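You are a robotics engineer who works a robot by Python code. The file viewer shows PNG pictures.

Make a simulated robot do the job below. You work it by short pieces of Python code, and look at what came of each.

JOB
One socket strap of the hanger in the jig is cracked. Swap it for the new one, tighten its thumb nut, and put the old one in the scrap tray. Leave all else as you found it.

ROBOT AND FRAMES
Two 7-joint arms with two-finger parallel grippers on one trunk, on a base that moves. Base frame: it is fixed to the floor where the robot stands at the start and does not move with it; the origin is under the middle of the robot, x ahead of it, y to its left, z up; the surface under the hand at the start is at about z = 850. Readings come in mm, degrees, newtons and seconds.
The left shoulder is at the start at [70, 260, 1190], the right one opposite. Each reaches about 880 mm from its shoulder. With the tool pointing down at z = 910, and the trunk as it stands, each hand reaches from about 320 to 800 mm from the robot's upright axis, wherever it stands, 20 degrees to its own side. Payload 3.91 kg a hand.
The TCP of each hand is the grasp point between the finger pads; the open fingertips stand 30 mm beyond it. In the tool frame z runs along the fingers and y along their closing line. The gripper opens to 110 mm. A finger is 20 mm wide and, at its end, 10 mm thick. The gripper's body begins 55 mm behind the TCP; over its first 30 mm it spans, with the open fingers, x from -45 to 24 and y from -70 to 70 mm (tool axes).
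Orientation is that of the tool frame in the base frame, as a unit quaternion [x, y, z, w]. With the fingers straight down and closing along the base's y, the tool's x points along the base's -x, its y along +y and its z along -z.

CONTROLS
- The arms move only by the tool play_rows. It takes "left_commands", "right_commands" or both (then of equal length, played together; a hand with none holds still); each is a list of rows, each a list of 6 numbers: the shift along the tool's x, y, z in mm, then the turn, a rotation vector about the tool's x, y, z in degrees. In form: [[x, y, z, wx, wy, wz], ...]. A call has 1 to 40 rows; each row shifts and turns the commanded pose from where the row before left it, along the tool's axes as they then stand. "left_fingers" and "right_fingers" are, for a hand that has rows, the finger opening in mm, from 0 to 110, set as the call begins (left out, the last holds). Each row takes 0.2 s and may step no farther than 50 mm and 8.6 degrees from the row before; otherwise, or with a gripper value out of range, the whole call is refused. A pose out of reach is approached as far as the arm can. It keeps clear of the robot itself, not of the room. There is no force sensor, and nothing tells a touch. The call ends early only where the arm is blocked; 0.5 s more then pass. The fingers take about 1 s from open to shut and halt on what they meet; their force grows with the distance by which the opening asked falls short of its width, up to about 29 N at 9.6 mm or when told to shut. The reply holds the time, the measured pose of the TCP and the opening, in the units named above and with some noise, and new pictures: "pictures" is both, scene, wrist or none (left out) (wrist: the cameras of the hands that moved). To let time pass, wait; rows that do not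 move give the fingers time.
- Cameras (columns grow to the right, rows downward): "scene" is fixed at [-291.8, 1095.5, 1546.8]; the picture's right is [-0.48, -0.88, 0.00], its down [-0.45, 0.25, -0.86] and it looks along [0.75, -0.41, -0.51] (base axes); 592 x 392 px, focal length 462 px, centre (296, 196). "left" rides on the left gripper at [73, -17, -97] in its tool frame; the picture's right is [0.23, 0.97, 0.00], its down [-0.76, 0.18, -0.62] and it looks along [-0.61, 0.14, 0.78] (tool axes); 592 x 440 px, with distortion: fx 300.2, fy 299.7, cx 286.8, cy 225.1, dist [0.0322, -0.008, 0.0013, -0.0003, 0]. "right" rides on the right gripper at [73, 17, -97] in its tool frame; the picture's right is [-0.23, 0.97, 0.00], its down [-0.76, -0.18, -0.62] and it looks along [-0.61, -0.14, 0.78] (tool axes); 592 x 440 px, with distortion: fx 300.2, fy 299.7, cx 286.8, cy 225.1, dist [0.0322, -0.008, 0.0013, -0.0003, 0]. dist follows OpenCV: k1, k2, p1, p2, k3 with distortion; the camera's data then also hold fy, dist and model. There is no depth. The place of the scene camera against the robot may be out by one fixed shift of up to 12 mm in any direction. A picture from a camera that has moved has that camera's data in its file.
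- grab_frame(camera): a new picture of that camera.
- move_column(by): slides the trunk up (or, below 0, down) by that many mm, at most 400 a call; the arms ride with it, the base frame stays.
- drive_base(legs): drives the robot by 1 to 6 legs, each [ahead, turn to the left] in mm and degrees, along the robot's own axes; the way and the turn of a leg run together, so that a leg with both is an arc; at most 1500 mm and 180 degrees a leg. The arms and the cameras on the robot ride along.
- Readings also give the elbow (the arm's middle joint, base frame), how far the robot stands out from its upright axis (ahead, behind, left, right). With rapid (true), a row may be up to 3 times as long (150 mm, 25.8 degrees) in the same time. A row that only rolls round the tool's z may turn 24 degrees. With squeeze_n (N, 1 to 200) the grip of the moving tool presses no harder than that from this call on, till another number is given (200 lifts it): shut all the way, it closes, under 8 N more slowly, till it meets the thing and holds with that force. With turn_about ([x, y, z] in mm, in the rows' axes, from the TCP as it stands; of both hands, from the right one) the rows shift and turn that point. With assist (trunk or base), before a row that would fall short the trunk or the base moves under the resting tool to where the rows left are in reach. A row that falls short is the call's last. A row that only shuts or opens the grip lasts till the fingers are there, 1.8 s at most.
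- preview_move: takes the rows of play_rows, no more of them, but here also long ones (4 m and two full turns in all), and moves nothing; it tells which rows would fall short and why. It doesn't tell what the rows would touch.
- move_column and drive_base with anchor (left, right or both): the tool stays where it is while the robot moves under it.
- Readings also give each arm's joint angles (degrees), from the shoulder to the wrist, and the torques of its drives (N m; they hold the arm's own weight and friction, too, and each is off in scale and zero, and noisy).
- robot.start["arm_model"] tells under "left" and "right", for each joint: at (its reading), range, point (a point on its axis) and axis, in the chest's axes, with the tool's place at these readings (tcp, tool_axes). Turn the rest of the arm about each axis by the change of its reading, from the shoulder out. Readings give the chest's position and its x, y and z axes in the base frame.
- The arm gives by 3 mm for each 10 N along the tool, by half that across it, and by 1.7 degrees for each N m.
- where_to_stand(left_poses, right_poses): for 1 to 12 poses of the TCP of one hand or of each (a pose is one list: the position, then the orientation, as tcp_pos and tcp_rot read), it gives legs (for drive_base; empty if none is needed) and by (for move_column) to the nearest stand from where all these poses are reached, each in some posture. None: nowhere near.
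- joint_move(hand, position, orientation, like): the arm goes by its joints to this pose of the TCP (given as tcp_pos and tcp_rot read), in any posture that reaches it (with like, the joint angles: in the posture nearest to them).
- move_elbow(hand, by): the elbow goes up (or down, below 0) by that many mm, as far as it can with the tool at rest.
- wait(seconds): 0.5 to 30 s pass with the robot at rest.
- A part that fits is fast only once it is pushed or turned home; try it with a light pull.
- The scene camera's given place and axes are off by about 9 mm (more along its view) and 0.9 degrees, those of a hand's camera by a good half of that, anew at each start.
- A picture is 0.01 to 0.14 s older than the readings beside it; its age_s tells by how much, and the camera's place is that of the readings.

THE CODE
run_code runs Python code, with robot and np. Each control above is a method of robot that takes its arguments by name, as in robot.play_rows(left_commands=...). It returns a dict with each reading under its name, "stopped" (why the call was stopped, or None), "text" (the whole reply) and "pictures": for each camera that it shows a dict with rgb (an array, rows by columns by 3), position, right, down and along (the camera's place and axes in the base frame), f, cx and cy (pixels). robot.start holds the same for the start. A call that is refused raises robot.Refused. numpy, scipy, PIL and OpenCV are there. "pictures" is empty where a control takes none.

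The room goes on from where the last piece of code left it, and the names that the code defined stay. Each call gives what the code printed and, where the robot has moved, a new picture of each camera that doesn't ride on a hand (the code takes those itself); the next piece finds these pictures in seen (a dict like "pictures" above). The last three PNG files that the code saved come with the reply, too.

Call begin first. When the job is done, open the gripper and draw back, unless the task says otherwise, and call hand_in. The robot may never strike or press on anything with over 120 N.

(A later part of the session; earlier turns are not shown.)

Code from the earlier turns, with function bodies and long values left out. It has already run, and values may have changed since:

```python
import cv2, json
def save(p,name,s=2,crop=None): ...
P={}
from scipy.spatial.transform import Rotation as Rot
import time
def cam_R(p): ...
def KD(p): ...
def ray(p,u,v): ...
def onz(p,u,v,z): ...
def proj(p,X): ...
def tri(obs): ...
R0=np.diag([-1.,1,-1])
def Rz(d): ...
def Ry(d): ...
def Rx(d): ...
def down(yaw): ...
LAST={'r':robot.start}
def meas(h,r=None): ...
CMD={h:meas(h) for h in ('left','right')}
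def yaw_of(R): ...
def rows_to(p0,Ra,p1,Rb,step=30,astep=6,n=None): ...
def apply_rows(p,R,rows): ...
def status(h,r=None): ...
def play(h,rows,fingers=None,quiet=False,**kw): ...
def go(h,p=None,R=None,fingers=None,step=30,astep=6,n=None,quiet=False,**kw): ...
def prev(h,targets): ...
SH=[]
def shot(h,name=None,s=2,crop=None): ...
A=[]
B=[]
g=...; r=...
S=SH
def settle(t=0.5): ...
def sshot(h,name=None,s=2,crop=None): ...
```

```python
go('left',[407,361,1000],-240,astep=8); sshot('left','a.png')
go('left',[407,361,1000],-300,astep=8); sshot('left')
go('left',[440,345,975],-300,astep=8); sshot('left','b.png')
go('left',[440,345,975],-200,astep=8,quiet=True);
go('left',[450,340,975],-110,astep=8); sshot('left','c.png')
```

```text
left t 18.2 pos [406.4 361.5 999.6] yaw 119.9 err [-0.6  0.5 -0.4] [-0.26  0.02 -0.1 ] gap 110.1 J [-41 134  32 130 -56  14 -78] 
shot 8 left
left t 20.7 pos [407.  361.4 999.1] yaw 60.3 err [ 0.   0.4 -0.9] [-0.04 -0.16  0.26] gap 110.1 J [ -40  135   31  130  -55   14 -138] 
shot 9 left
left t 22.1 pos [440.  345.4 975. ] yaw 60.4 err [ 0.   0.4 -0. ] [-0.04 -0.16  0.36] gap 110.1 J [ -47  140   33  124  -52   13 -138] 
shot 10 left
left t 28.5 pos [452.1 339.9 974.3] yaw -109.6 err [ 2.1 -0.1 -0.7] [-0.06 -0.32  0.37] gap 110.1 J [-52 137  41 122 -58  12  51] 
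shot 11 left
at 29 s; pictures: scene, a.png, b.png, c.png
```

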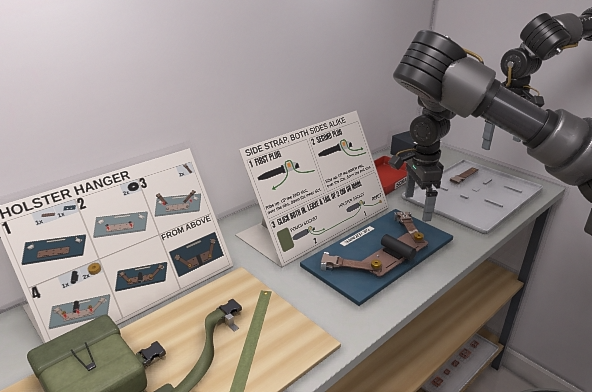

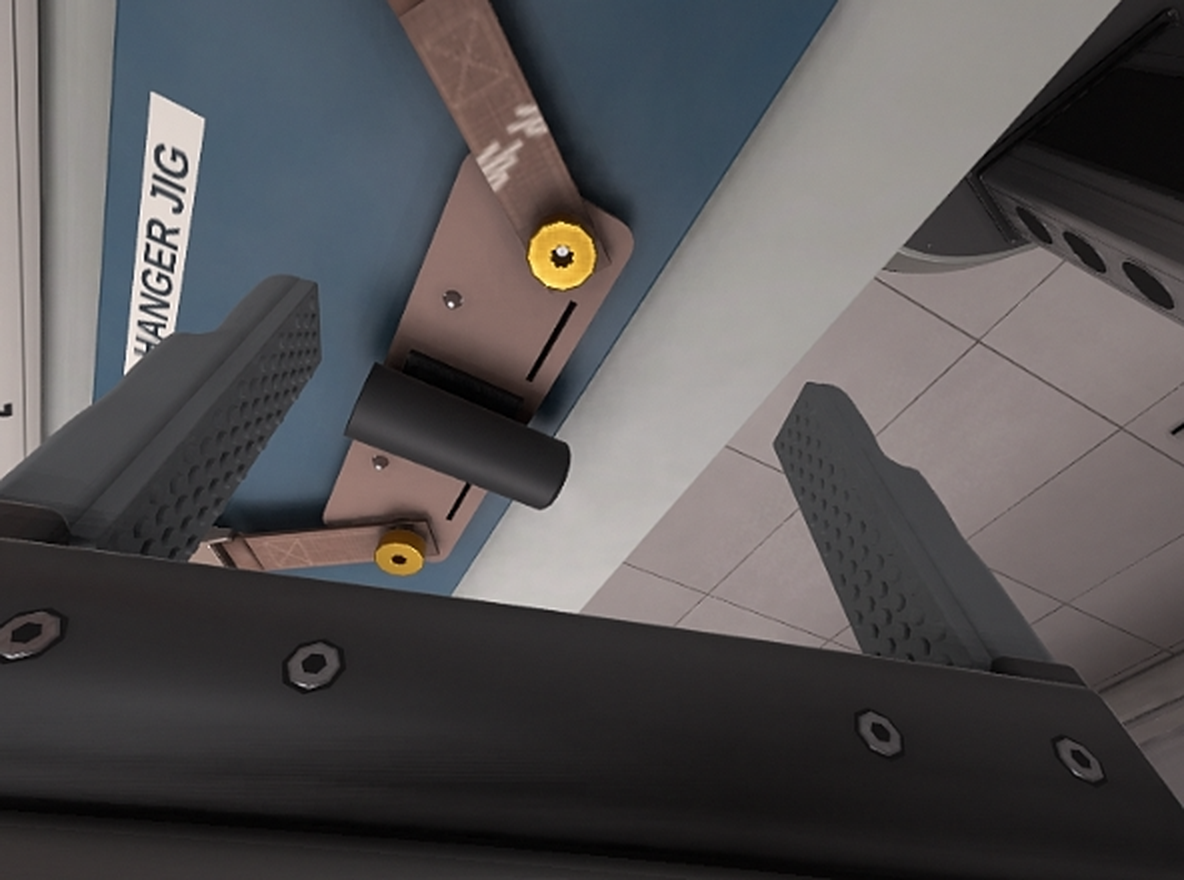

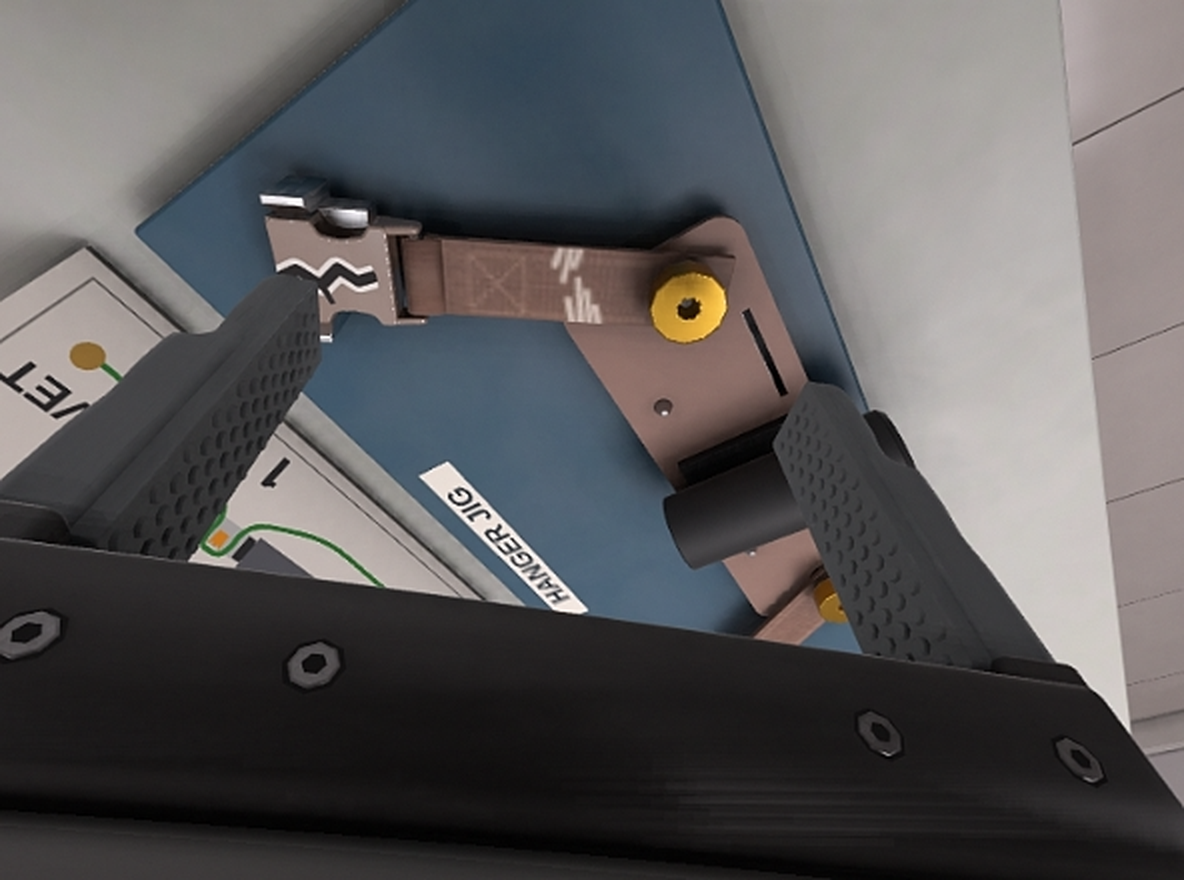

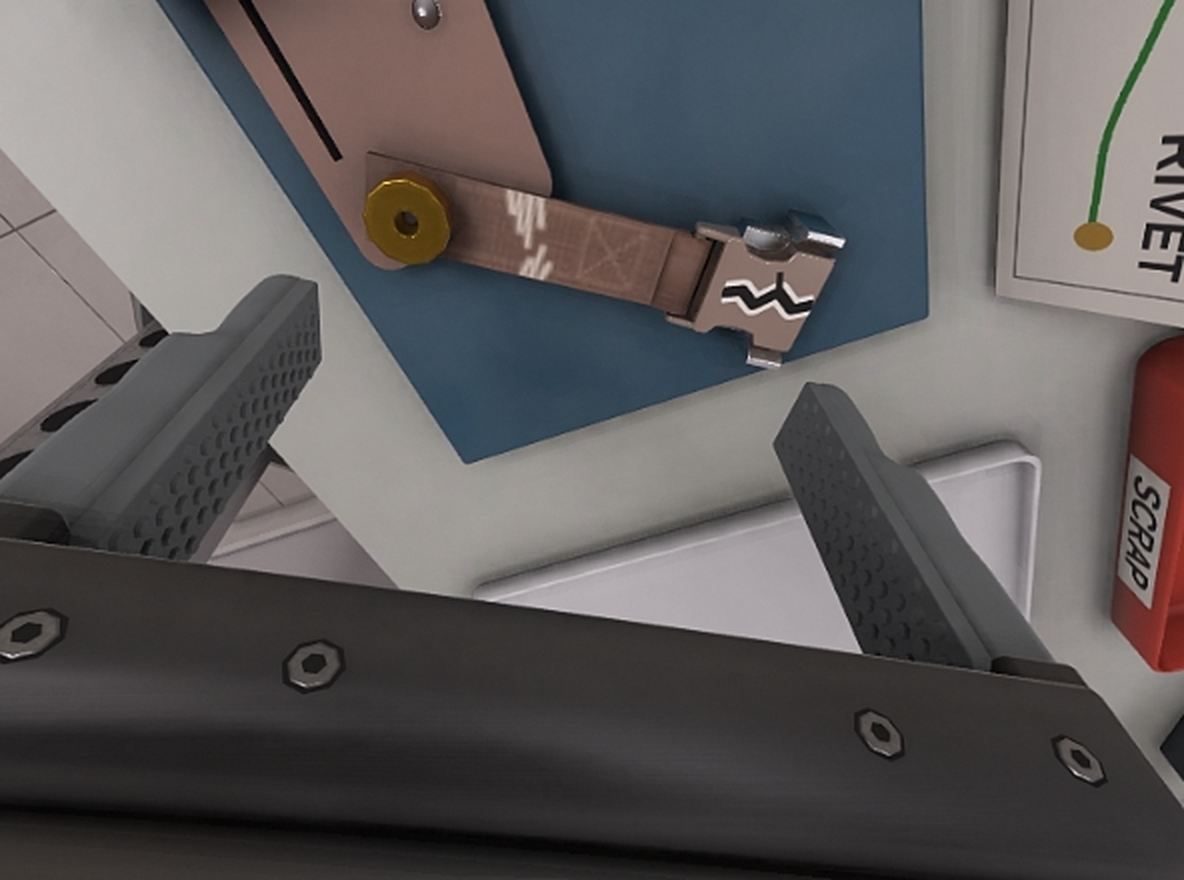

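```python
from scipy.optimize import least_squares
CAL={'left':np.zeros(6),'right':np.zeros(6),'scene':np.zeros(6)}
def cpose(p,c=None):
    if c is None: c=CAL[p.get('hand','scene')]
    R=cam_R(p); U,_,Vt=np.linalg.svd(R); R=U@Vt
    return np.array(p['position'],float)+R@c[:3], R@Rot.from_rotvec(np.radians(c[3:6])).as_matrix()
def ray(p,u,v):
    K,D=KD(p);o,R=cpose(p)
    x=cv2.undistortPoints(np.array([[[u,v]]],float),K,D)[0,0]
    d=R@np.array([x[0],x[1],1.]); return o,d/np.linalg.norm(d)
def proj(p,X,c=None):
    K,D=KD(p);o,R=cpose(p,c); X=np.atleast_2d(np.array(X,float))
    Xc=(X-o)@R
    x=Xc[:,0]/Xc[:,2];y=Xc[:,1]/Xc[:,2];r2=x*x+y*y
    k=1+D[0]*r2+D[1]*r2*r2
    xd=x*k+2*D[2]*x*y+D[3]*(r2+2*x*x);yd=y*k+D[2]*(r2+2*y*y)+2*D[3]*x*y
    return np.stack([K[0,0]*xd+K[0,2],K[1,1]*yd+K[1,2]],1)
OBS={
'nutR':{1:(477,242),3:(639,152),4:(573,257),6:(569,246),7:(563,249),8:(562,257),10:(688,308),11:(406,221)},
'nutL':{1:(867,231),3:(1073,138),4:(1099,241),7:(47,257),8:(399,559)},
'cNR':{1:(233,132),3:(378,35),4:(254,110),6:(612,451),7:(825,318),11:(467,463)},
'cFR':{1:(346,464),3:(450,417),4:(383,518),6:(1048,248),10:(136,232),11:(928,315)},
'rivet':{1:(387,527),3:(489,484),4:(429,588),10:(87,356),11:(1093,236)},
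'lab1':{1:(550,426),3:(672,373),4:(631,475),8:(205,119),10:(447,461)},
'lab2':{1:(550,447),3:(668,398),4:(630,500),8:(151,92),10:(418,476)},
}
OBS={k:{i:(u/2,v/2) for i,(u,v) in o.items()} for k,o in OBS.items()}
def ba(OBS,hands=('left',),prior=(5,.6),show=True):
    names=list(OBS)
    X0=[tri([(SH[i],*uv) for i,uv in OBS[n].items()])[0] for n in names]
    nh=len(hands)
    def f(x):
        C=dict(CAL); 
        for j,h in enumerate(hands): C[h]=x[6*j:6*j+6]
        res=[]
        for k,n in enumerate(names):
            X=x[6*nh+3*k:6*nh+3*k+3]
            for i,uv in OBS[n].items():
                res+=list((proj(SH[i],X,C[SH[i].get('hand','scene')])[0]-uv)/0.5)
        for h in hands: res+=list(C[h][:3]/prior[0])+list(C[h][3:]/prior[1])
        return np.array(res)
    x0=np.concatenate([CAL[h] for h in hands]+X0)
    s=least_squares(f,x0,loss='soft_l1')
    cov=np.linalg.inv(s.jac.T@s.jac);sd=np.sqrt(np.diag(cov))
    for j,h in enumerate(hands): CAL[h]=s.x[6*j:6*j+6]; print(h,CAL[h],sd[6*j:6*j+6])
    out={}
    for k,n in enumerate(names):
        X=s.x[6*nh+3*k:6*nh+3*k+3];out[n]=X
        if show: print(n,X,sd[6*nh+3*k:6*nh+3*k+3],{i:tuple(np.round(proj(SH[i],X)[0]-uv,1).tolist()) for i,uv in OBS[n].items()})
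    return out
PT=ba(OBS)
```

```text
left [ 1.23  2.25  1.98  0.29 -0.03  0.21] [0.52 3.54 4.39 0.1  0.15 0.16]
nutR [408.61 363.14 899.18] [0.19 0.16 5.72] {1: (0.4, 0.6), 3: (0.9, 0.9), 4: (-0.2, -1.4), 6: (-0.3, 0.4), 7: (0.7, 0.1), 8: (-0.1, -0.1), 10: (0.4, 0.0), 11: (0.8, -0.2)}
nutL [366.63 526.83 899.27] [0.7  0.81 5.73] {1: (-0.5, 0.5), 3: (0.2, 0.3), 4: (0.4, -1.7), 7: (0.3, -0.1), 8: (-0.4, 0.0)}
cNR [396.04 253.27 871.78] [0.43 0.48 5.73] {1: (1.0, 1.2), 3: (0.1, -0.6), 4: (-1.5, -0.1), 6: (-0.2, 0.8), 7: (-0.7, -0.9), 11: (0.3, 0.1)}
cFR [575.76 299.97 871.37] [0.78 0.59 5.75] {1: (1.4, -0.1), 3: (0.8, 0.0), 4: (-0.2, -0.5), 6: (-0.8, 0.2), 10: (-1.1, 0.2), 11: (0.2, -0.0)}
rivet [609.56 328.83 886.32] [0.87 0.63 5.74] {1: (0.5, -0.9), 3: (0.1, -0.2), 4: (-0.5, 0.4), 10: (-0.1, 0.1), 11: (-0.0, -0.0)}
lab1 [517.88 417.01 872.05] [0.55 0.67 5.8 ] {1: (-0.0, -0.4), 3: (-0.4, 0.4), 4: (-0.3, -0.9), 8: (-0.3, 0.2), 10: (0.1, 0.2)}
lab2 [532.54 420.05 873.88] [0.63 0.74 5.82] {1: (-0.0, -0.1), 3: (0.2, -0.0), 4: (-0.8, -0.9), 8: (-0.2, 0.0), 10: (-0.0, 0.4)}
at 29 s; pictures: none, as the robot has not moved
```

```python
def tilt(yaw,t,s=0): return down(yaw)@Ry(t)@Rx(s)
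prev('left',[([445,370,965],tilt(-110,-30)),([445,320,985],tilt(-110,25))])
go('left',[445,370,965],tilt(-110,-30)); sshot('left','a.png')
go('left',[445,320,1000],tilt(-110,25)); sshot('left','b.png')
```

```text
3 left hand would fall short: row 3 (row 3: joint 2, 5 at its end (1 is at the shoulder); short by 5.0 mm and 4.0 degrees; another posture of the arm reaches the last pose; with assist the robot looks for a place from which the rows are in reach)
left t 30.7 pos [444.5 371.3 965.4] yaw -110.0 err [-0.5  1.3  0.4] [-0.08 -0.18  0.07] gap 110.1 J [-55 123  37 106 -49  38  30] 
shot 12 left
left t 33.6 pos [445.4 324.6 997.8] yaw -109.8 err [ 0.4  4.6 -2.2] [-3.93  1.27  0.1 ] gap 110.1 J [-60 147  58 130 -83   3  70] 
shot 13 left
at 34 s; pictures: scene, a.png, b.png
```

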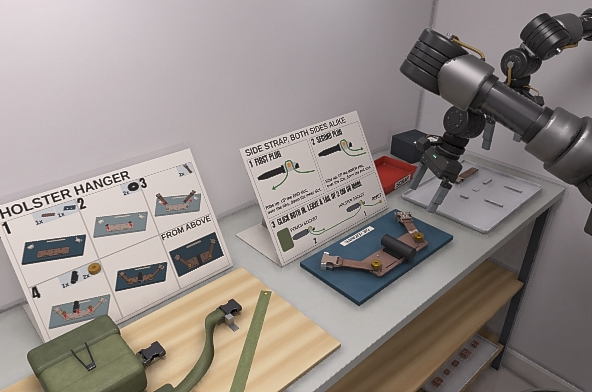

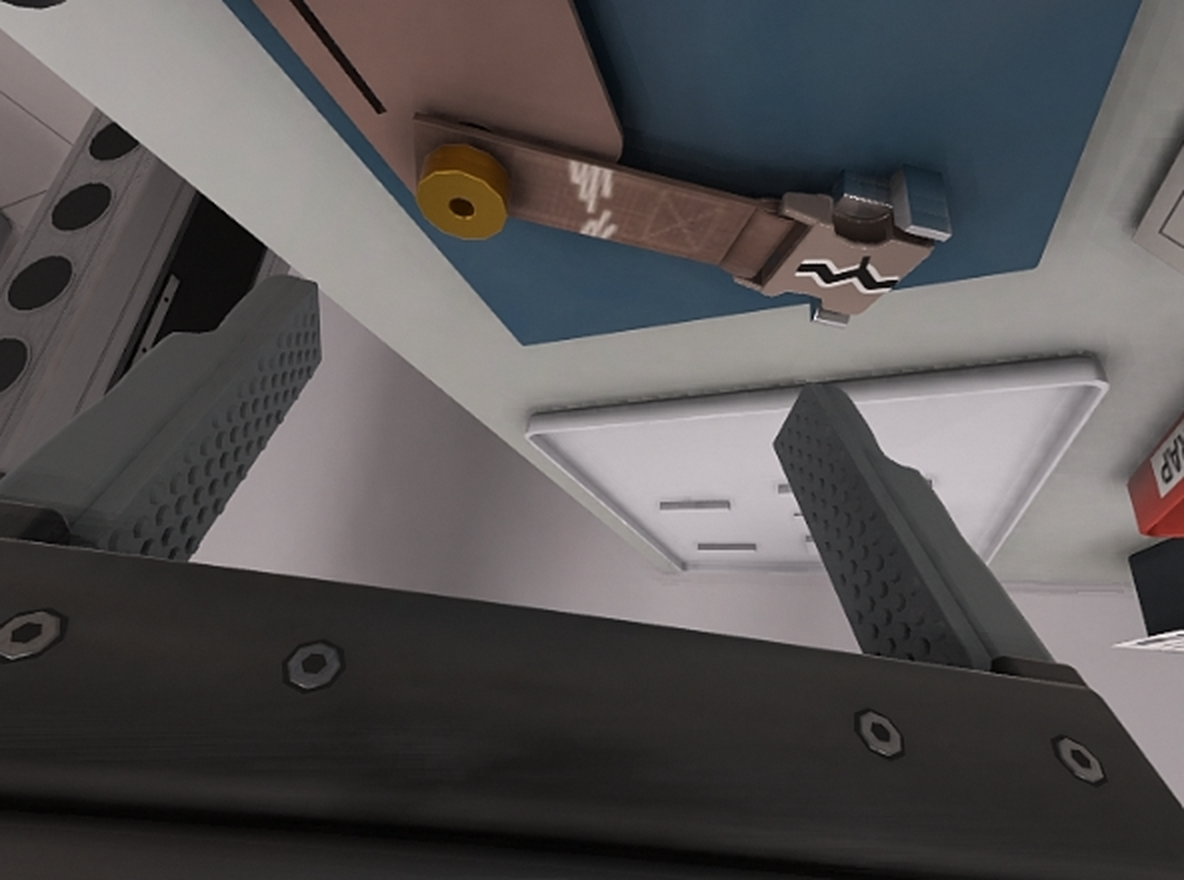

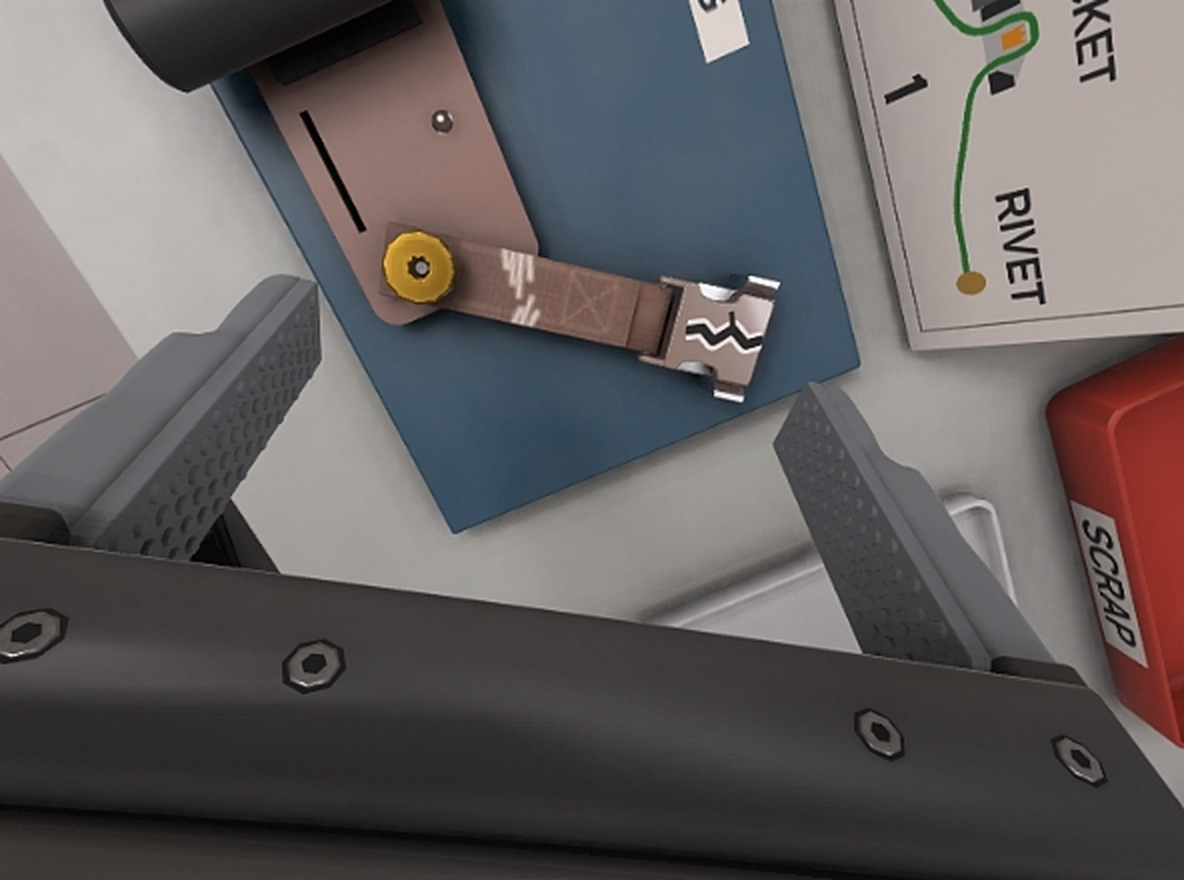

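```python
def add(n,i,u,v,s=2): OBS.setdefault(n,{})[i]=(u/s,v/s)
add('nutR',12,461,207);add('nutR',13,419,267)
add('cNR',12,524,345);add('cNR',13,456,533)
add('cFR',12,1039,267);add('cFR',13,860,366)
add('rivet',13,971,283);add('lab1',13,708,63);add('lab2',13,749,43)
PT=ba(OBS)
go('left',[445,340,1000],-110)
save(SH[12],'a.png',5,(190,40,490,180))
save(SH[13],'b.png',6,(170,90,410,220))
save(SH[10],'c.png',5,(110,70,390,190))
```

```text
left [ 1.32 -2.1   7.08  0.26 -0.11  0.31] [0.43 0.51 0.69 0.09 0.12 0.12]
nutR [408.73 363.05 892.8 ] [0.18 0.17 0.8 ] {1: (0.4, 0.9), 3: (0.8, 1.1), 4: (-0.2, -1.0), 6: (0.0, 0.8), 7: (1.0, 0.3), 8: (0.0, 0.0), 10: (0.5, 0.2), 11: (1.1, 0.5), 12: (-0.4, -2.8), 13: (0.4, -0.2)}
nutL [367.03 527.02 892.5 ] [0.58 0.72 0.92] {1: (-0.4, 0.7), 3: (0.3, 0.4), 4: (0.4, -1.5), 7: (0.5, -0.1), 8: (-0.3, -0.0)}
cNR [395.77 253.14 865.18] [0.31 0.41 0.66] {1: (1.0, 1.4), 3: (-0.0, -0.7), 4: (-1.6, -0.1), 6: (-0.1, 1.0), 7: (-0.4, -0.7), 11: (0.3, 0.4), 12: (-0.2, -0.2), 13: (-0.0, -0.5)}
cFR [575.57 299.46 865.03] [0.63 0.45 0.61] {1: (1.4, 0.1), 3: (0.7, 0.1), 4: (-0.3, -0.3), 6: (-0.6, 0.7), 10: (-1.2, 0.2), 11: (0.3, 0.6), 12: (-0.1, -0.5), 13: (0.0, -1.2)}
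rivet [609.9  328.27 879.37] [0.79 0.47 0.86] {1: (0.6, -0.9), 3: (0.1, -0.2), 4: (-0.4, 0.3), 10: (-0.2, -0.1), 11: (0.2, 0.3), 13: (-0.5, -0.8)}
lab1 [518.02 416.39 865.78] [0.48 0.58 1.15] {1: (-0.2, -0.2), 3: (-0.6, 0.5), 4: (-0.5, -0.7), 8: (-0.2, 0.0), 10: (-0.0, 0.1), 13: (-0.4, -0.5)}
lab2 [532.83 419.82 867.06] [0.54 0.57 1.2 ] {1: (0.1, -0.0), 3: (0.2, -0.0), 4: (-0.7, -0.8), 8: (-0.1, 0.1), 10: (0.0, 0.3), 13: (0.2, 0.1)}
left t 35.7 pos [445.4 343.2 994.9] yaw -110.0 err [ 0.4  3.2 -5.1] [-3.94  1.44 -0.04] gap 110.1 J [-52 132  48 121 -65  18  47]
at 36 s; pictures: scene, a.png, b.png, c.png
```

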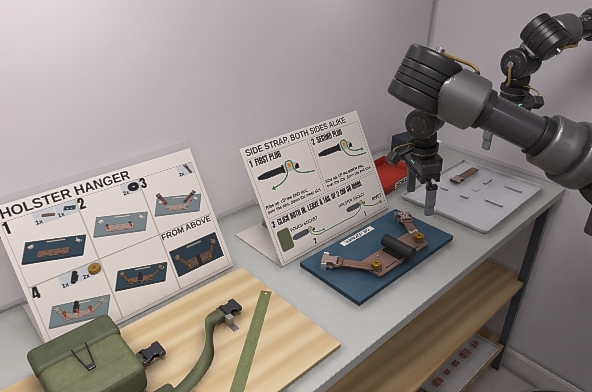

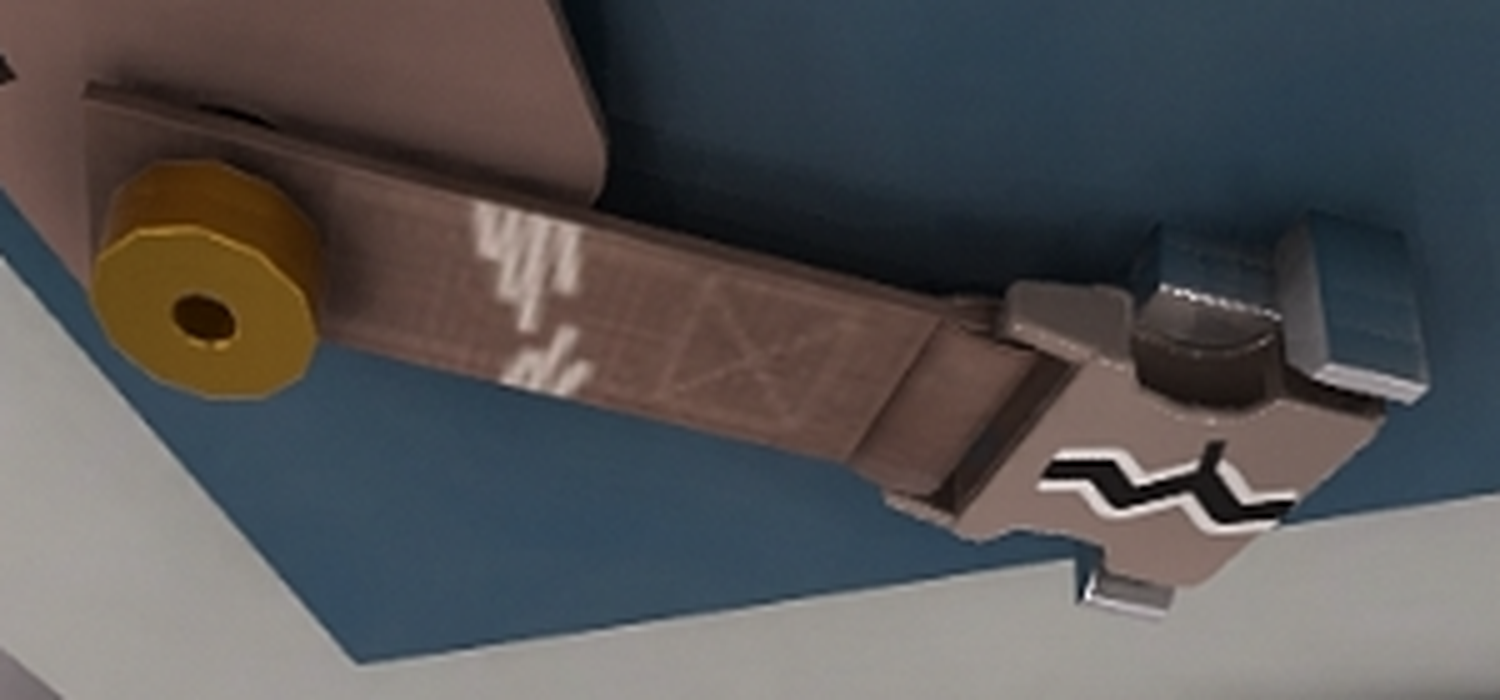

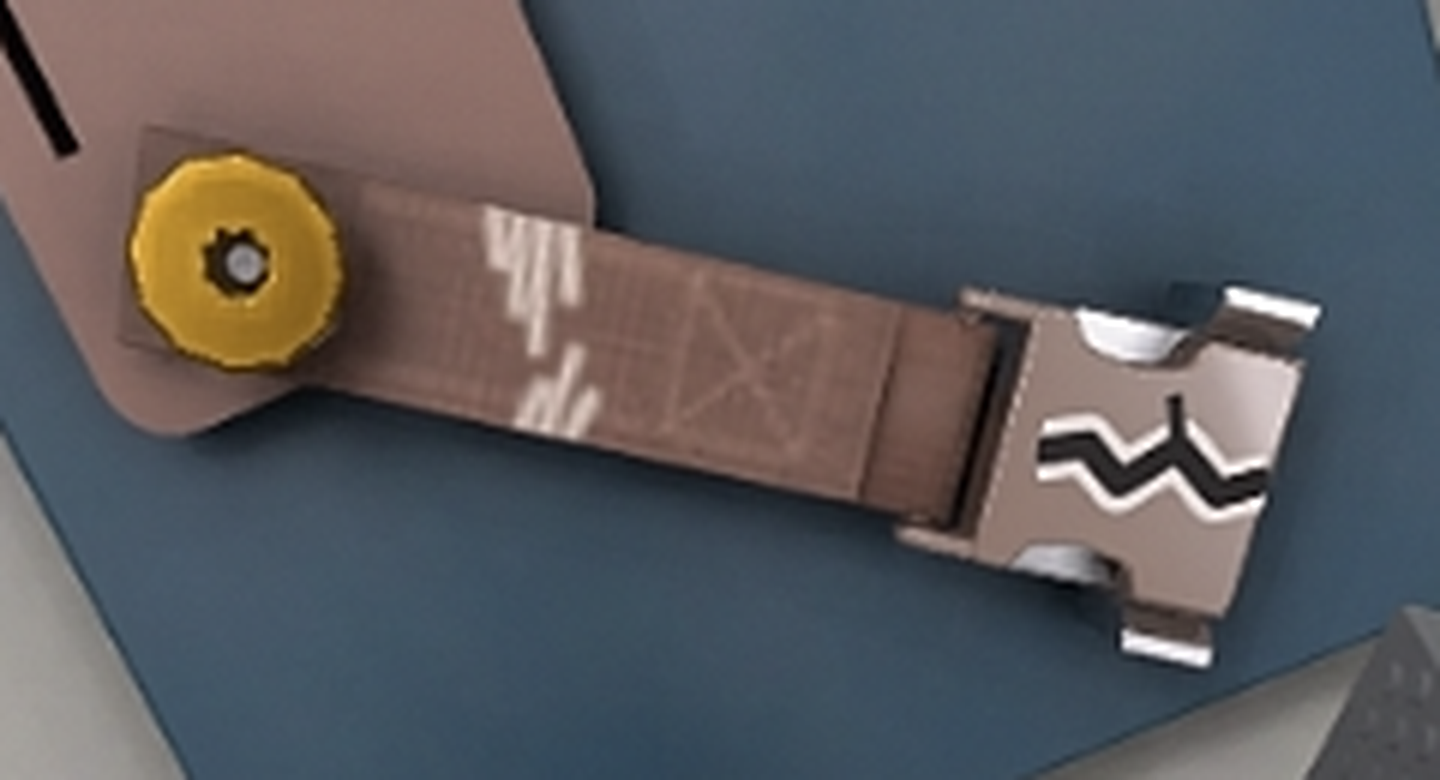

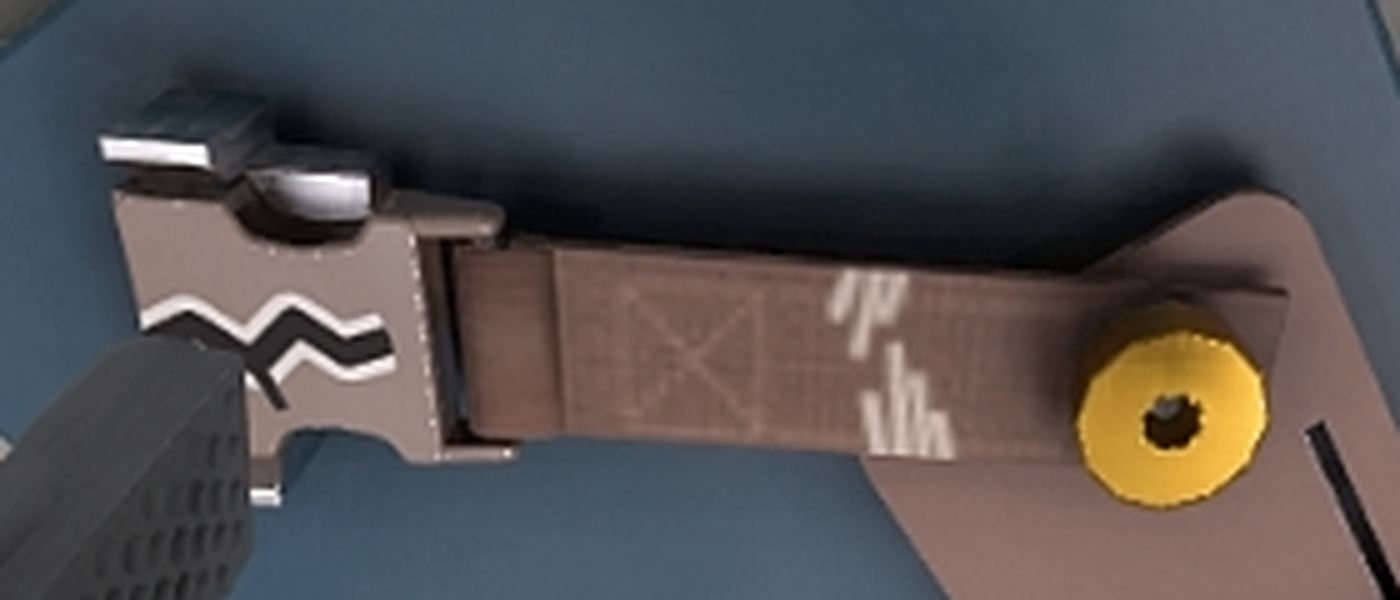

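```python
settle(); CMD['left']=meas('left'); go('left',[445,340,1000],-110)
def cr(i,s,o): return lambda u,v:(SH[i],o[0]+u/s,o[1]+v/s)
a=cr(12,5,(190,40));b=cr(13,6,(170,90));c=cr(10,5,(110,70))
F={'cornA':[a(86,97),b(148,128)],'cornB':[b(122,343),c(1288,293)],'X':[a(755,360),b(745,378),c(690,360)],
'branch':[a(1218,442),b(1175,397),c(283,408)],'crack0':[a(1047,470),b(1040,452),c(388,343)],
'endI':[a(1385,418),b(1302,365)],'endO':[a(1205,585),b(1228,612),c(117,195)],
'cheekI':[a(1370,388),b(1272,307)],'cheekO':[a(1125,608),b(1167,648),c(155,152)],
'nearI':[a(1078,362),b(1038,318),c(440,460)],'nearO':[a(955,522),b(975,555),c(412,222)],'slot':[b(68,155),c(1315,425)],
'foldI':[a(937,318),b(898,305),c(565,435)],'foldO':[a(845,460),b(858,497),c(553,250)],
'earI':[a(1008,335),b(962,298),c(513,455)],'earO':[a(885,500),b(897,535),c(503,222)],
'nuttop':[a(205,315),b(238,263),c(1172,422)]}
G={}
for n,o in F.items():
    G[n],e=tri(o);print(n,G[n],e)
N=PT['nutR'].copy()
d=((G['endI']+G['endO']+G['nearI']+G['nearO'])/4-N)[:2];ang=np.degrees(np.arctan2(d[1],d[0]));print(ang)
for n in G: print(n,Rz(-ang)@(G[n]-[N[0],N[1],0]))
print(np.linalg.norm(onz(*b(128,262),892.8)-onz(*b(347,268),892.8)),np.linalg.norm(onz(*b(238,150),892.8)-onz(*b(238,372),892.8)))
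print(np.linalg.norm(onz(*b(205,262),892.8)-onz(*b(272,262),892.8)),np.linalg.norm(onz(*b(228,262),885)-onz(*b(265,262),885)))
```

```text
left t 36.8 pos [ 444.7  340.1 1002.5] yaw -109.8 err [-0.3  0.1  2.5] [-0.19 -0.13  0.21] gap 110.1 J [-52 134  48 123 -66  15  50] 
cornA [400.21 378.43 881.78] [0.13, 0.13]
cornB [391.64 355.82 882.04] [0.0, 0.0]
X [464.5  341.92 882.92] [0.44, 0.88, 0.56]
branch [515.01 332.06 887.26] [0.11, 0.3, 0.24]
crack0 [498.07 328.07 887.4 ] [0.19, 0.36, 0.27]
endI [531.6  332.96 885.29] [0.09, 0.09]
endO [520.79 304.01 885.81] [0.52, 0.34, 0.7]
cheekI [527.12 340.65 887.99] [0.04, 0.04]
cheekO [512.36 300.93 887.35] [0.14, 0.28, 0.2]
nearI [498.94 343.97 886.91] [0.87, 0.56, 0.66]
nearO [489.38 316.29 885.3 ] [0.18, 0.38, 0.3]
slot [389.56 377.16 876.78] [0.1, 0.1]
foldI [483.74 347.23 882.86] [0.14, 0.4, 0.46]
foldO [475.82 324.93 882.49] [0.1, 0.18, 0.08]
earI [490.82 347.01 885.22] [0.05, 0.17, 0.16]
earO [480.17 319.76 884.13] [0.72, 0.1, 0.65]
nuttop [408.93 362.61 893.85] [0.31, 0.26, 0.05]
-20.898550048598217
cornA [-13.45  11.34 881.78]
cornB [-13.39 -12.85 882.04]
X [ 59.64   0.16 882.92]
branch [110.34   8.96 887.26]
crack0 [ 95.94  -0.81 887.4 ]
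endI [125.52  15.72 885.29]
endO [125.75 -15.18 885.81]
cheekI [118.59  21.31 887.99]
cheekO [118.97 -21.06 887.35]
nearI [ 91.08  14.36 886.91]
nearO [ 92.03 -14.91 885.3 ]
slot [-22.94   6.35 876.78]
foldI [ 75.72  11.98 882.86]
foldO [ 76.27 -11.68 882.49]
earI [ 82.41  14.3  885.22]
earO [ 82.18 -14.96 884.13]
nuttop [  0.34  -0.33 893.85]
23.77117988134995 23.596834454990613
7.283698380721484 4.17307632184197
at 37 s; pictures: scene
```

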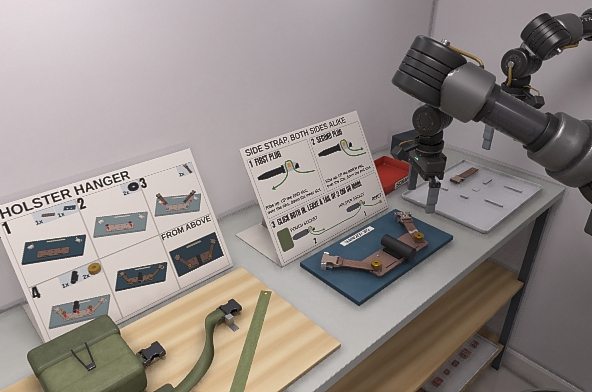

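```python
P['right']['hand']='right'
print('eye',onz(P['right'],405/2,502/2,857),'sock',onz(P['right'],550/2,443/2,862))
print('scrap lab',onz(P['right'],790/2,478/2,870), tri([(SH[11],1143/2,530/2),(SH[13],1110/2,583/2)]))
def UV(u,v,z): return np.array([N[0],N[1],0])+Rz(ang)@np.array([u,v,z])
print(UV(58,0,0))
go('left',[400,520,1060],-60)
for y in (-20.9,-200.9):
    r=robot.where_to_stand(right_poses=[list(map(float,UV(58,0,905)))+list(map(float,Rot.from_matrix(down(y)).as_quat()))]);print(r['text'])
prev('right',[(UV(58,0,1000),-20.9),(UV(58,0,905),-20.9)])
prev('right',[([450,100,1050],-100),(UV(58,0,1000),-200.9),(UV(58,0,905),-200.9)])
```

```text
eye [ 661.25 -116.04  857.  ] sock [627.1    7.84 862.  ]
scrap lab [690.54 168.51 870.  ] (array([708.6 , 164.86, 857.  ]), [0.17, 0.17])
[462.91 342.36   0.  ]
left t 39.3 pos [ 399.5  520.6 1060.7] yaw -59.8 err [-0.5  0.6  0.7] [-0.53 -0.22  0.16] gap 110.1 J [-19 122  14 112 -70  25  66] 
legs: [[0.0, -90.0], [-225.0, 0.0], [0.0, 90.0]]
by: 0.0
legs: [[0.0, -90.0], [-225.0, 0.0], [0.0, 90.0]]
by: 0.0
2 right hand would fall short: row 1, 2 (row 1: the arm would meet the robot's body; short by 220.0 mm and 16.0 degrees; no clear posture reaches the last pose from here; with assist the robot looks for a place from which the rows are in reach)
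7 right hand would fall short: row 4, 5, 6, 7 (row 4: joint 2, 5 at its end (1 is at the shoulder); short by 30.0 mm and 11.0 degrees; no clear posture reaches the last pose from here; with assist the robot looks for a place from which the rows are in reach)
at 39 s; pictures: scene
```

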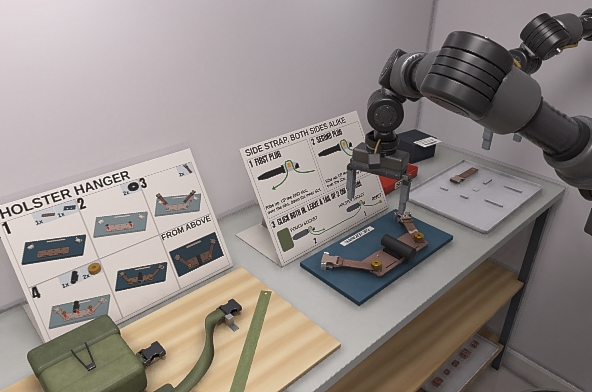

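```python
def pose(p,R):
    if np.isscalar(R): R=down(R)
    return list(map(float,p))+list(map(float,Rot.from_matrix(R).as_quat()))
for p,y in (([645,-58,885],105),([645,-58,885],-75),([760,150,930],-75),([760,150,930],-20)):
    print(p,y,robot.where_to_stand(left_poses=[pose(p,y)])['text'].replace('\n',' '))
prev('left',[([500,300,1050],-75),([645,-58,1000],-75),([645,-58,885],-75)])
prev('left',[([500,300,1050],-75),([750,150,1000],-75),([750,150,920],-75)])
print(robot.where_to_stand(left_poses=[pose(UV(0,0,914),0),pose(UV(0,0,914),-150)],right_poses=[pose(UV(58,0,905),-21),pose(UV(58,0,1000),-21),pose([645,-58,885],105),pose([760,150,930],-20)])['text'])
print(robot.where_to_stand(left_poses=[pose(UV(0,0,914),0),pose(UV(58,0,905),-21),pose(UV(58,0,1000),-21),pose([645,-58,885],105),pose([760,150,930],-20)])['text'])
```

```text
[645, -58, 885] 105 legs: [[75.0, 0.0], [0.0, -15.0]] by: 0.0
[645, -58, 885] -75 legs: [[75.0, 0.0], [0.0, -15.0]] by: 0.0
[760, 150, 930] -75 legs: [[0.0, -45.0], [106.1, 0.0], [0.0, 30.0]] by: 0.0
[760, 150, 930] -20 legs: [[0.0, -45.0], [106.1, 0.0], [0.0, 30.0]] by: 0.0
3 left hand would fall short: row 2, 3 (row 2: joint 1, 2, 5 at its end (1 is at the shoulder); short by 334.0 mm and 0.0 degrees; no clear posture reaches the last pose from here; it does with the base 100.0 mm ahead and 0.0 to the left and the trunk moved by 150.0; it does with the tool turned by [8.0, -29.0, 0.0] degrees about the base axes; with assist the robot looks for a place from which the rows are in reach)
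3 left hand would fall short: row 2, 3 (row 2: joint 1, 2, 5 at its end (1 is at the shoulder); short by 239.0 mm and 0.0 degrees; the last pose is in reach with the trunk moved by -50.0 mm; with assist the robot looks for a place from which the rows are in reach)
legs: None
by: None
legs: [[0.0, -45.0], [106.1, 0.0], [0.0, 30.0]]
by: 0.0
at 39 s; pictures: scene
```

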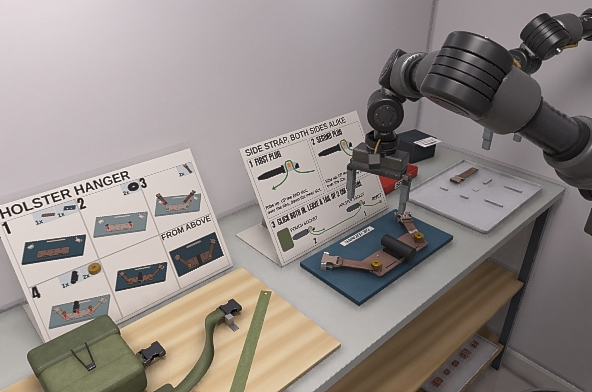

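```python
for th in (15,25,35):
    def vp(p,y): return pose(Rz(-th)@np.array(p,float),y-th)
    for nm,k,ps in (('L nut','left_poses',[vp(UV(0,0,914),0),vp(UV(0,0,1000),-150)]),('R jig','right_poses',[vp(UV(58,0,905),-21),vp(UV(58,0,980),-21)]),('R new','right_poses',[vp([645,-58,885],105)]),('R scrap','right_poses',[vp([760,150,930],-20)])):
        print(th,nm,robot.where_to_stand(**{k:ps})['text'].replace('\n',' '))
prev('right',[([600,-58,1020],-75),([645,-58,1000],-75),([645,-58,885],-75)])
prev('right',[([600,-58,1020],-75),([750,150,1000],-75),([750,150,920],-75)])
prev('right',[([600,-58,1020],-75),([560,170,1000],-75),([560,170,885],-75)])
prev('left',[([500,300,1000],-75),([560,170,1000],-75),([560,170,885],-75)])
```

```text
15 L nut legs: [] by: 0.0
15 R jig legs: [[0.0, -90.0], [-75.0, 0.0], [0.0, 105.0]] by: 0.0
15 R new legs: [] by: 0.0
15 R scrap legs: [[75.0, 0.0], [0.0, 30.0]] by: 0.0
25 L nut legs: [] by: 0.0
25 R jig legs: [[0.0, -90.0], [-150.0, 0.0], [0.0, 90.0]] by: 0.0
25 R new legs: [] by: 0.0
25 R scrap legs: [[75.0, 0.0], [0.0, 15.0]] by: 0.0
35 L nut legs: [[0.0, -90.0], [75.0, 0.0], [0.0, 90.0]] by: 0.0
35 R jig legs: [[75.0, 0.0]] by: 0.0
35 R new legs: [] by: 0.0
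35 R scrap legs: [[75.0, 0.0], [0.0, 15.0]] by: 0.0
4 every row is in reach
4 right hand would fall short: row 3, 4 (row 3: joint 2, 3 at its end (1 is at the shoulder); short by 166.0 mm and 0.0 degrees; no clear posture reaches the last pose from here; it does with the base 300.0 mm ahead and 0.0 to the left; with assist the robot looks for a place from which the rows are in reach)
4 right hand would fall short: row 3, 4 (row 3: the arm would meet the robot's body; short by 83.0 mm and 0.0 degrees; no clear posture reaches the last pose from here; it does with the tool turned by [13.0, -7.0, 0.0] degrees about the base axes; with assist the robot looks for a place from which the rows are in reach)
3 left hand would fall short: row 2, 3 (row 2: joint 1, 2 at its end (1 is at the shoulder); short by 93.0 mm and 0.0 degrees; another posture of the arm reaches the last pose; with assist the robot looks for a place from which the rows are in reach)
at 39 s; pictures: scene
```

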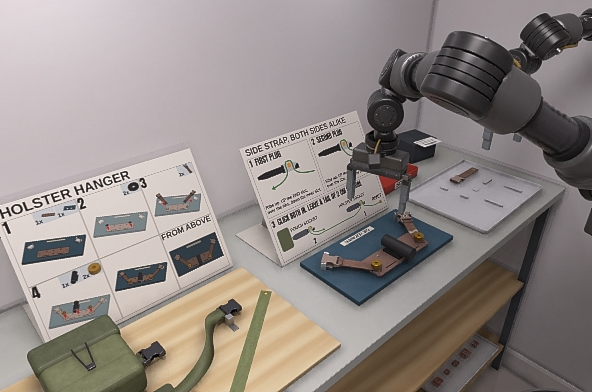

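```python
AM=robot.start['arm_model']
def fk(h,q,full=False):
    m=AM[h];p=np.array(m['tcp'],float);R=np.array(m['tool_axes'],float).T
    pts=[np.array(x,float) for x in m['point']]
    for j in range(6,-1,-1):
        ax=np.array(m['axis'][j]);ax=ax/np.linalg.norm(ax)
        Rj=Rot.from_rotvec(ax*np.radians(q[j]-m['at'][j])).as_matrix();c=np.array(m['point'][j],float)
        p=c+Rj@(p-c);R=Rj@R
        for k in range(j+1,7): pts[k]=c+Rj@(pts[k]-c)
    return (p,R,pts) if full else (p,R)
print(fk('left',LAST['r']['left_joint angles'])[0]+LAST['r']['chest position'],LAST['r']['left_tcp_pos'])
rng=np.random.default_rng(0)
def ik(h,p,R,chestz=1190,th=0,q0=None,tries=6):
    if np.isscalar(R): R=down(R)
    p=Rz(-th)@np.array(p,float)-[0,0,chestz];R=Rz(-th)@R
    lo,hi=np.array(AM[h]['range']).T;mid=(lo+hi)/2;half=(hi-lo)/2
    def f(q):
        a,B=fk(h,q)
        marg=np.maximum(0,30-(half-abs(q-mid)))[:6]
        return np.concatenate([a-p,np.degrees(Rot.from_matrix(B@R.T).as_rotvec())*3,0.02*marg])
    out=[]
    for t in range(tries if q0 is None else 1):
        s=least_squares(f,np.clip(q0,lo+.1,hi-.1) if q0 is not None else rng.uniform(lo,hi),bounds=(lo,hi),max_nfev=60)
        e=np.linalg.norm(s.fun[:6]);mg=(half-abs(s.x-mid))[:6].min()
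        out.append((round(e,1),round(mg),np.round(s.x).astype(int).tolist(),np.round(fk(h,s.x,True)[2][3]+[0,0,chestz]).tolist()))
    return out
qa=[-40,134,33,130,-57,14,40]; qb=[122,-9,-100,87,-76,32,0]
t0=time.time()
T={'nut':(UV(0,0,914),-100),'strap':(UV(58,0,980),-21),'new':([645,-58,885],-75),'newhi':([645,-58,980],-75),'scrap':([750,150,930],-75)}
for th in (0,-20,-30):
  for cz in (1190,1090):
    print('--',th,cz)
    for n,(p,y) in T.items():
        print(n,ik('left',p,y,cz,th,qa)[0],ik('left',p,y,cz,th,qb)[0])
print(time.time()-t0)
print('table edge',onz(SH[7],600/2,458/2,850),onz(SH[7],1100/2,452/2,850),onz(SH[7],250/2,463/2,850))
```

```text
[ 398.42  520.84 1063.05] [399.5, 520.6, 1060.7]
-- 0 1190
nut (np.float64(0.0), 11, [-55, 134, 32, 127, -52, 1, 59], [311.0, 520.0, 1325.0]) (np.float64(0.0), 16, [113, 54, -126, 127, -68, 0, 59], [300.0, 552.0, 1267.0])
strap (np.float64(0.0), 8, [-51, 139, 39, 119, -57, 15, 138], [316.0, 494.0, 1360.0]) (np.float64(0.0), 16, [122, 46, -128, 118, -68, 13, 136], [318.0, 515.0, 1323.0])
new (np.float64(249.4), 0, [-66, 147, 51, 112, -20, 1, 93], [380.0, 446.0, 1307.0]) (np.float64(13.3), 0, [98, -23, -147, 41, -41, 46, 99], [412.0, 96.0, 1213.0])
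newhi (np.float64(216.2), 0, [-66, 147, 61, 110, -27, 4, 96], [379.0, 443.0, 1311.0]) (np.float64(10.3), 0, [109, -23, -147, 45, -41, 55, 101], [401.0, 96.0, 1279.0])
scrap (np.float64(160.1), 0, [-66, 147, 47, 92, -28, 9, 80], [380.0, 447.0, 1305.0]) (np.float64(24.2), 0, [95, -8, -147, 24, -54, 51, 65], [443.0, 191.0, 1199.0])
-- 0 1090
nut (np.float64(0.0), 14, [-40, 133, 36, 129, -60, 16, 61], [263.0, 525.0, 1280.0]) (np.float64(0.0), 12, [132, 53, -129, 129, -72, 16, 60], [268.0, 547.0, 1240.0])
strap (np.float64(0.0), 7, [-38, 140, 41, 117, -63, 29, 135], [275.0, 487.0, 1314.0]) (np.float64(0.0), 13, [138, 43, -131, 116, -71, 27, 134], [282.0, 500.0, 1293.0])
new (np.float64(214.8), 0, [-66, 147, 61, 109, -27, 5, 96], [379.0, 443.0, 1212.0]) (np.float64(10.2), 0, [110, -23, -147, 45, -41, 55, 101], [400.0, 96.0, 1182.0])
newhi (np.float64(197.5), 0, [-66, 147, 72, 106, -35, 9, 98], [378.0, 441.0, 1217.0]) (np.float64(12.9), 0, [119, -23, -147, 44, -42, 64, 100], [381.0, 96.0, 1233.0])
scrap (np.float64(136.7), 0, [-66, 147, 60, 87, -41, 13, 77], [379.0, 443.0, 1211.0]) (np.float64(27.7), 0, [106, -7, -147, 28, -59, 56, 63], [436.0, 194.0, 1165.0])
-- -20 1190
nut (np.float64(0.0), 4, [-15, 118, -20, 140, -46, -7, 56], [142.0, 599.0, 1345.0]) (np.float64(16.1), 0, [138, 85, -147, 141, -84, -4, 64], [123.0, 635.0, 1210.0])
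strap (np.float64(0.0), 10, [-14, 121, -3, 134, -56, 9, 139], [145.0, 586.0, 1369.0]) (np.float64(89.5), 0, [129, 56, -138, 144, -84, -1, -172], [260.0, 563.0, 1317.0])
new (np.float64(109.3), 0, [-66, 147, 43, 103, -31, 7, 105], [379.0, 448.0, 1303.0]) (np.float64(0.0), 22, [100, 10, -125, 69, -62, 21, 96], [444.0, 300.0, 1238.0])
newhi (np.float64(80.1), 0, [-66, 147, 59, 99, -49, 13, 104], [379.0, 444.0, 1311.0]) (np.float64(0.0), 20, [111, 10, -127, 73, -64, 30, 98], [428.0, 299.0, 1311.0])
scrap (np.float64(30.7), 0, [-66, 147, 35, 76, -45, 26, 82], [379.0, 451.0, 1300.0]) (np.float64(0.0), 15, [103, 27, -129, 54, -69, 28, 64], [414.0, 410.0, 1247.0])
-- -20 1090
nut (np.float64(0.0), 1, [7, 124, -18, 143, -57, 13, 59], [75.0, 580.0, 1295.0]) (np.float64(47.5), 0, [153, 70, -147, 144, -84, 17, 74], [158.0, 610.0, 1207.0])
strap (np.float64(0.0), 12, [1, 128, -2, 132, -62, 27, 137], [98.0, 558.0, 1324.0]) (np.float64(102.1), 0, [152, 55, -139, 144, -84, 19, -172], [199.0, 558.0, 1286.0])
new (np.float64(79.2), 0, [-66, 147, 60, 99, -50, 13, 104], [379.0, 443.0, 1211.0]) (np.float64(0.0), 20, [112, 10, -127, 73, -64, 30, 98], [426.0, 298.0, 1214.0])
newhi (np.float64(72.2), 0, [-66, 147, 77, 94, -68, 17, 100], [378.0, 441.0, 1219.0]) (np.float64(0.0), 15, [122, 7, -132, 70, -66, 43, 95], [400.0, 281.0, 1276.0])
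scrap (np.float64(19.2), 0, [-66, 147, 56, 65, -74, 26, 65], [380.0, 444.0, 1209.0]) (np.float64(0.0), 10, [114, 24, -136, 53, -74, 39, 61], [404.0, 393.0, 1212.0])
-- -30 1190
nut (np.float64(0.0), 2, [18, 119, -60, 142, -44, -9, 49], [34.0, 602.0, 1350.0]) (np.float64(0.0), 1, [23, 118, -61, 143, -48, -9, 49], [24.0, 606.0, 1340.0])
strap (np.float64(0.0), 6, [17, 122, -38, 138, -56, 8, 134], [39.0, 592.0, 1372.0]) (np.float64(109.5), 0, [134, 64, -147, 144, -84, 4, -172], [219.0, 591.0, 1300.0])
new (np.float64(47.0), 0, [-66, 147, 39, 100, -39, 11, 110], [379.0, 450.0, 1302.0]) (np.float64(0.0), 21, [102, 27, -124, 84, -63, 14, 103], [415.0, 407.0, 1247.0])
newhi (np.float64(20.8), 0, [-66, 147, 58, 94, -64, 17, 105], [379.0, 444.0, 1310.0]) (np.float64(0.0), 19, [115, 26, -127, 87, -65, 23, 104], [397.0, 404.0, 1319.0])
scrap (np.float64(0.0), 3, [-63, 140, 26, 76, -49, 30, 81], [349.0, 491.0, 1303.0]) (np.float64(0.0), 14, [108, 46, -128, 70, -70, 20, 68], [342.0, 516.0, 1256.0])
-- -30 1090
nut (np.float64(1.0), 0, [2, 147, -58, 144, -19, 8, 45], [74.0, 488.0, 1394.0]) (np.float64(123.1), 0, [143, 68, -147, 144, -84, 21, 85], [184.0, 604.0, 1202.0])
strap (np.float64(0.0), 8, [24, 132, -28, 136, -63, 27, 133], [-3.0, 552.0, 1321.0]) (np.float64(128.6), 0, [158, 58, -147, 144, -84, 28, -172], [174.0, 570.0, 1282.0])
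new (np.float64(20.0), 0, [-66, 147, 59, 93, -66, 18, 105], [379.0, 444.0, 1210.0]) (np.float64(0.0), 19, [115, 26, -127, 88, -65, 24, 104], [395.0, 403.0, 1223.0])
newhi (np.float64(18.2), 0, [-64, 147, 74, 87, -84, 21, 98], [373.0, 441.0, 1228.0]) (np.float64(0.0), 16, [127, 23, -131, 85, -68, 35, 102], [369.0, 386.0, 1287.0])
scrap (np.float64(0.0), 4, [-52, 143, 24, 75, -58, 38, 76], [329.0, 479.0, 1259.0]) (np.float64(0.0), 7, [120, 43, -134, 69, -77, 28, 66], [332.0, 502.0, 1219.0])
7.330174207687378
table edge [292.08 318.85 850.  ] [352.84  75.59 850.  ] [248.61 492.9  850.  ]
at 39 s; pictures: none, as the robot has not moved
```

```python
sc=P['scene'];sc['hand']='scene'
pts=[(PT['nutR'],(290+773/6,140+574/6)),(PT['nutL'],(290+519/6,140+737/6)),(PT['cNR'],(290+977/6,140+575/6)),(PT['cFR'],(290+633/6,140+413/6)),(PT['rivet'],(290+543/6,140+369/6)),(PT['lab1'],(290+507/6,140+535/6)),(PT['lab2'],(290+480/6,140+513/6))]
s=least_squares(lambda c:np.concatenate([(proj(sc,X,c)[0]-uv)/.5 for X,uv in pts]+[c[:3]/10,c[3:]/.9]),np.zeros(6));CAL['scene']=s.x;print(s.x,s.fun)
nrm=Rz(14.4)@[1,0,0];tan=Rz(14.4)@[0,1,0]
for n,(u,v,z) in {'tablecorner':(1412,468,850),'tablefar':(1105,350,850),'floorwall1':(1265,915,0),'floorwall2':(1400,975,0),'neweye':(1187,424,857),'newsock':(1140,448,862)}.items():
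    X=onz(sc,u/2.5,v/2.5,z);print(n,X,X@nrm,X@tan)
X=onz(P['right'],0,135,850);print(X,X@nrm,X@tan)
print(LAST['r']['right_elbow'],np.array(LAST['r']['right_elbow'])@tan)
save(sc,'a.png',5,(380,0,592,392))
```

```text
[-2.88 -0.05 -3.42  1.41 -0.04 -0.67] [-0.01 -0.29 -0.36  0.76  0.06 -0.03 -0.37 -0.13 -0.03 -0.07  0.14 -1.09  0.56  0.73 -0.29 -0.01 -0.34  1.57 -0.04 -0.74]
tablecorner [ 449.81 -293.05  850.  ] 362.80345286958084 -395.7106005729292
tablefar [ 929.69 -221.94  850.  ] 845.2842735987118 -446.17339454449854
floorwall1 [ 454.41 -310.12    0.  ] 363.0098184248058 -413.3862096768581
floorwall2 [ 273.69 -403.14    0.  ] 164.83663742834958 -458.53559176295573
neweye [ 667.3  -119.83  857.  ] 616.5335263201808 -282.01642154218354
newsock [637.01  -0.78 862.  ] 616.8035219621353 -159.17517700672636
[ 440.37 -272.85  850.  ] 358.6766730240536 -373.79208651293766
[384.2, -169.1, 1383.6] -259.3340671955888
at 39 s; pictures: a.png
```

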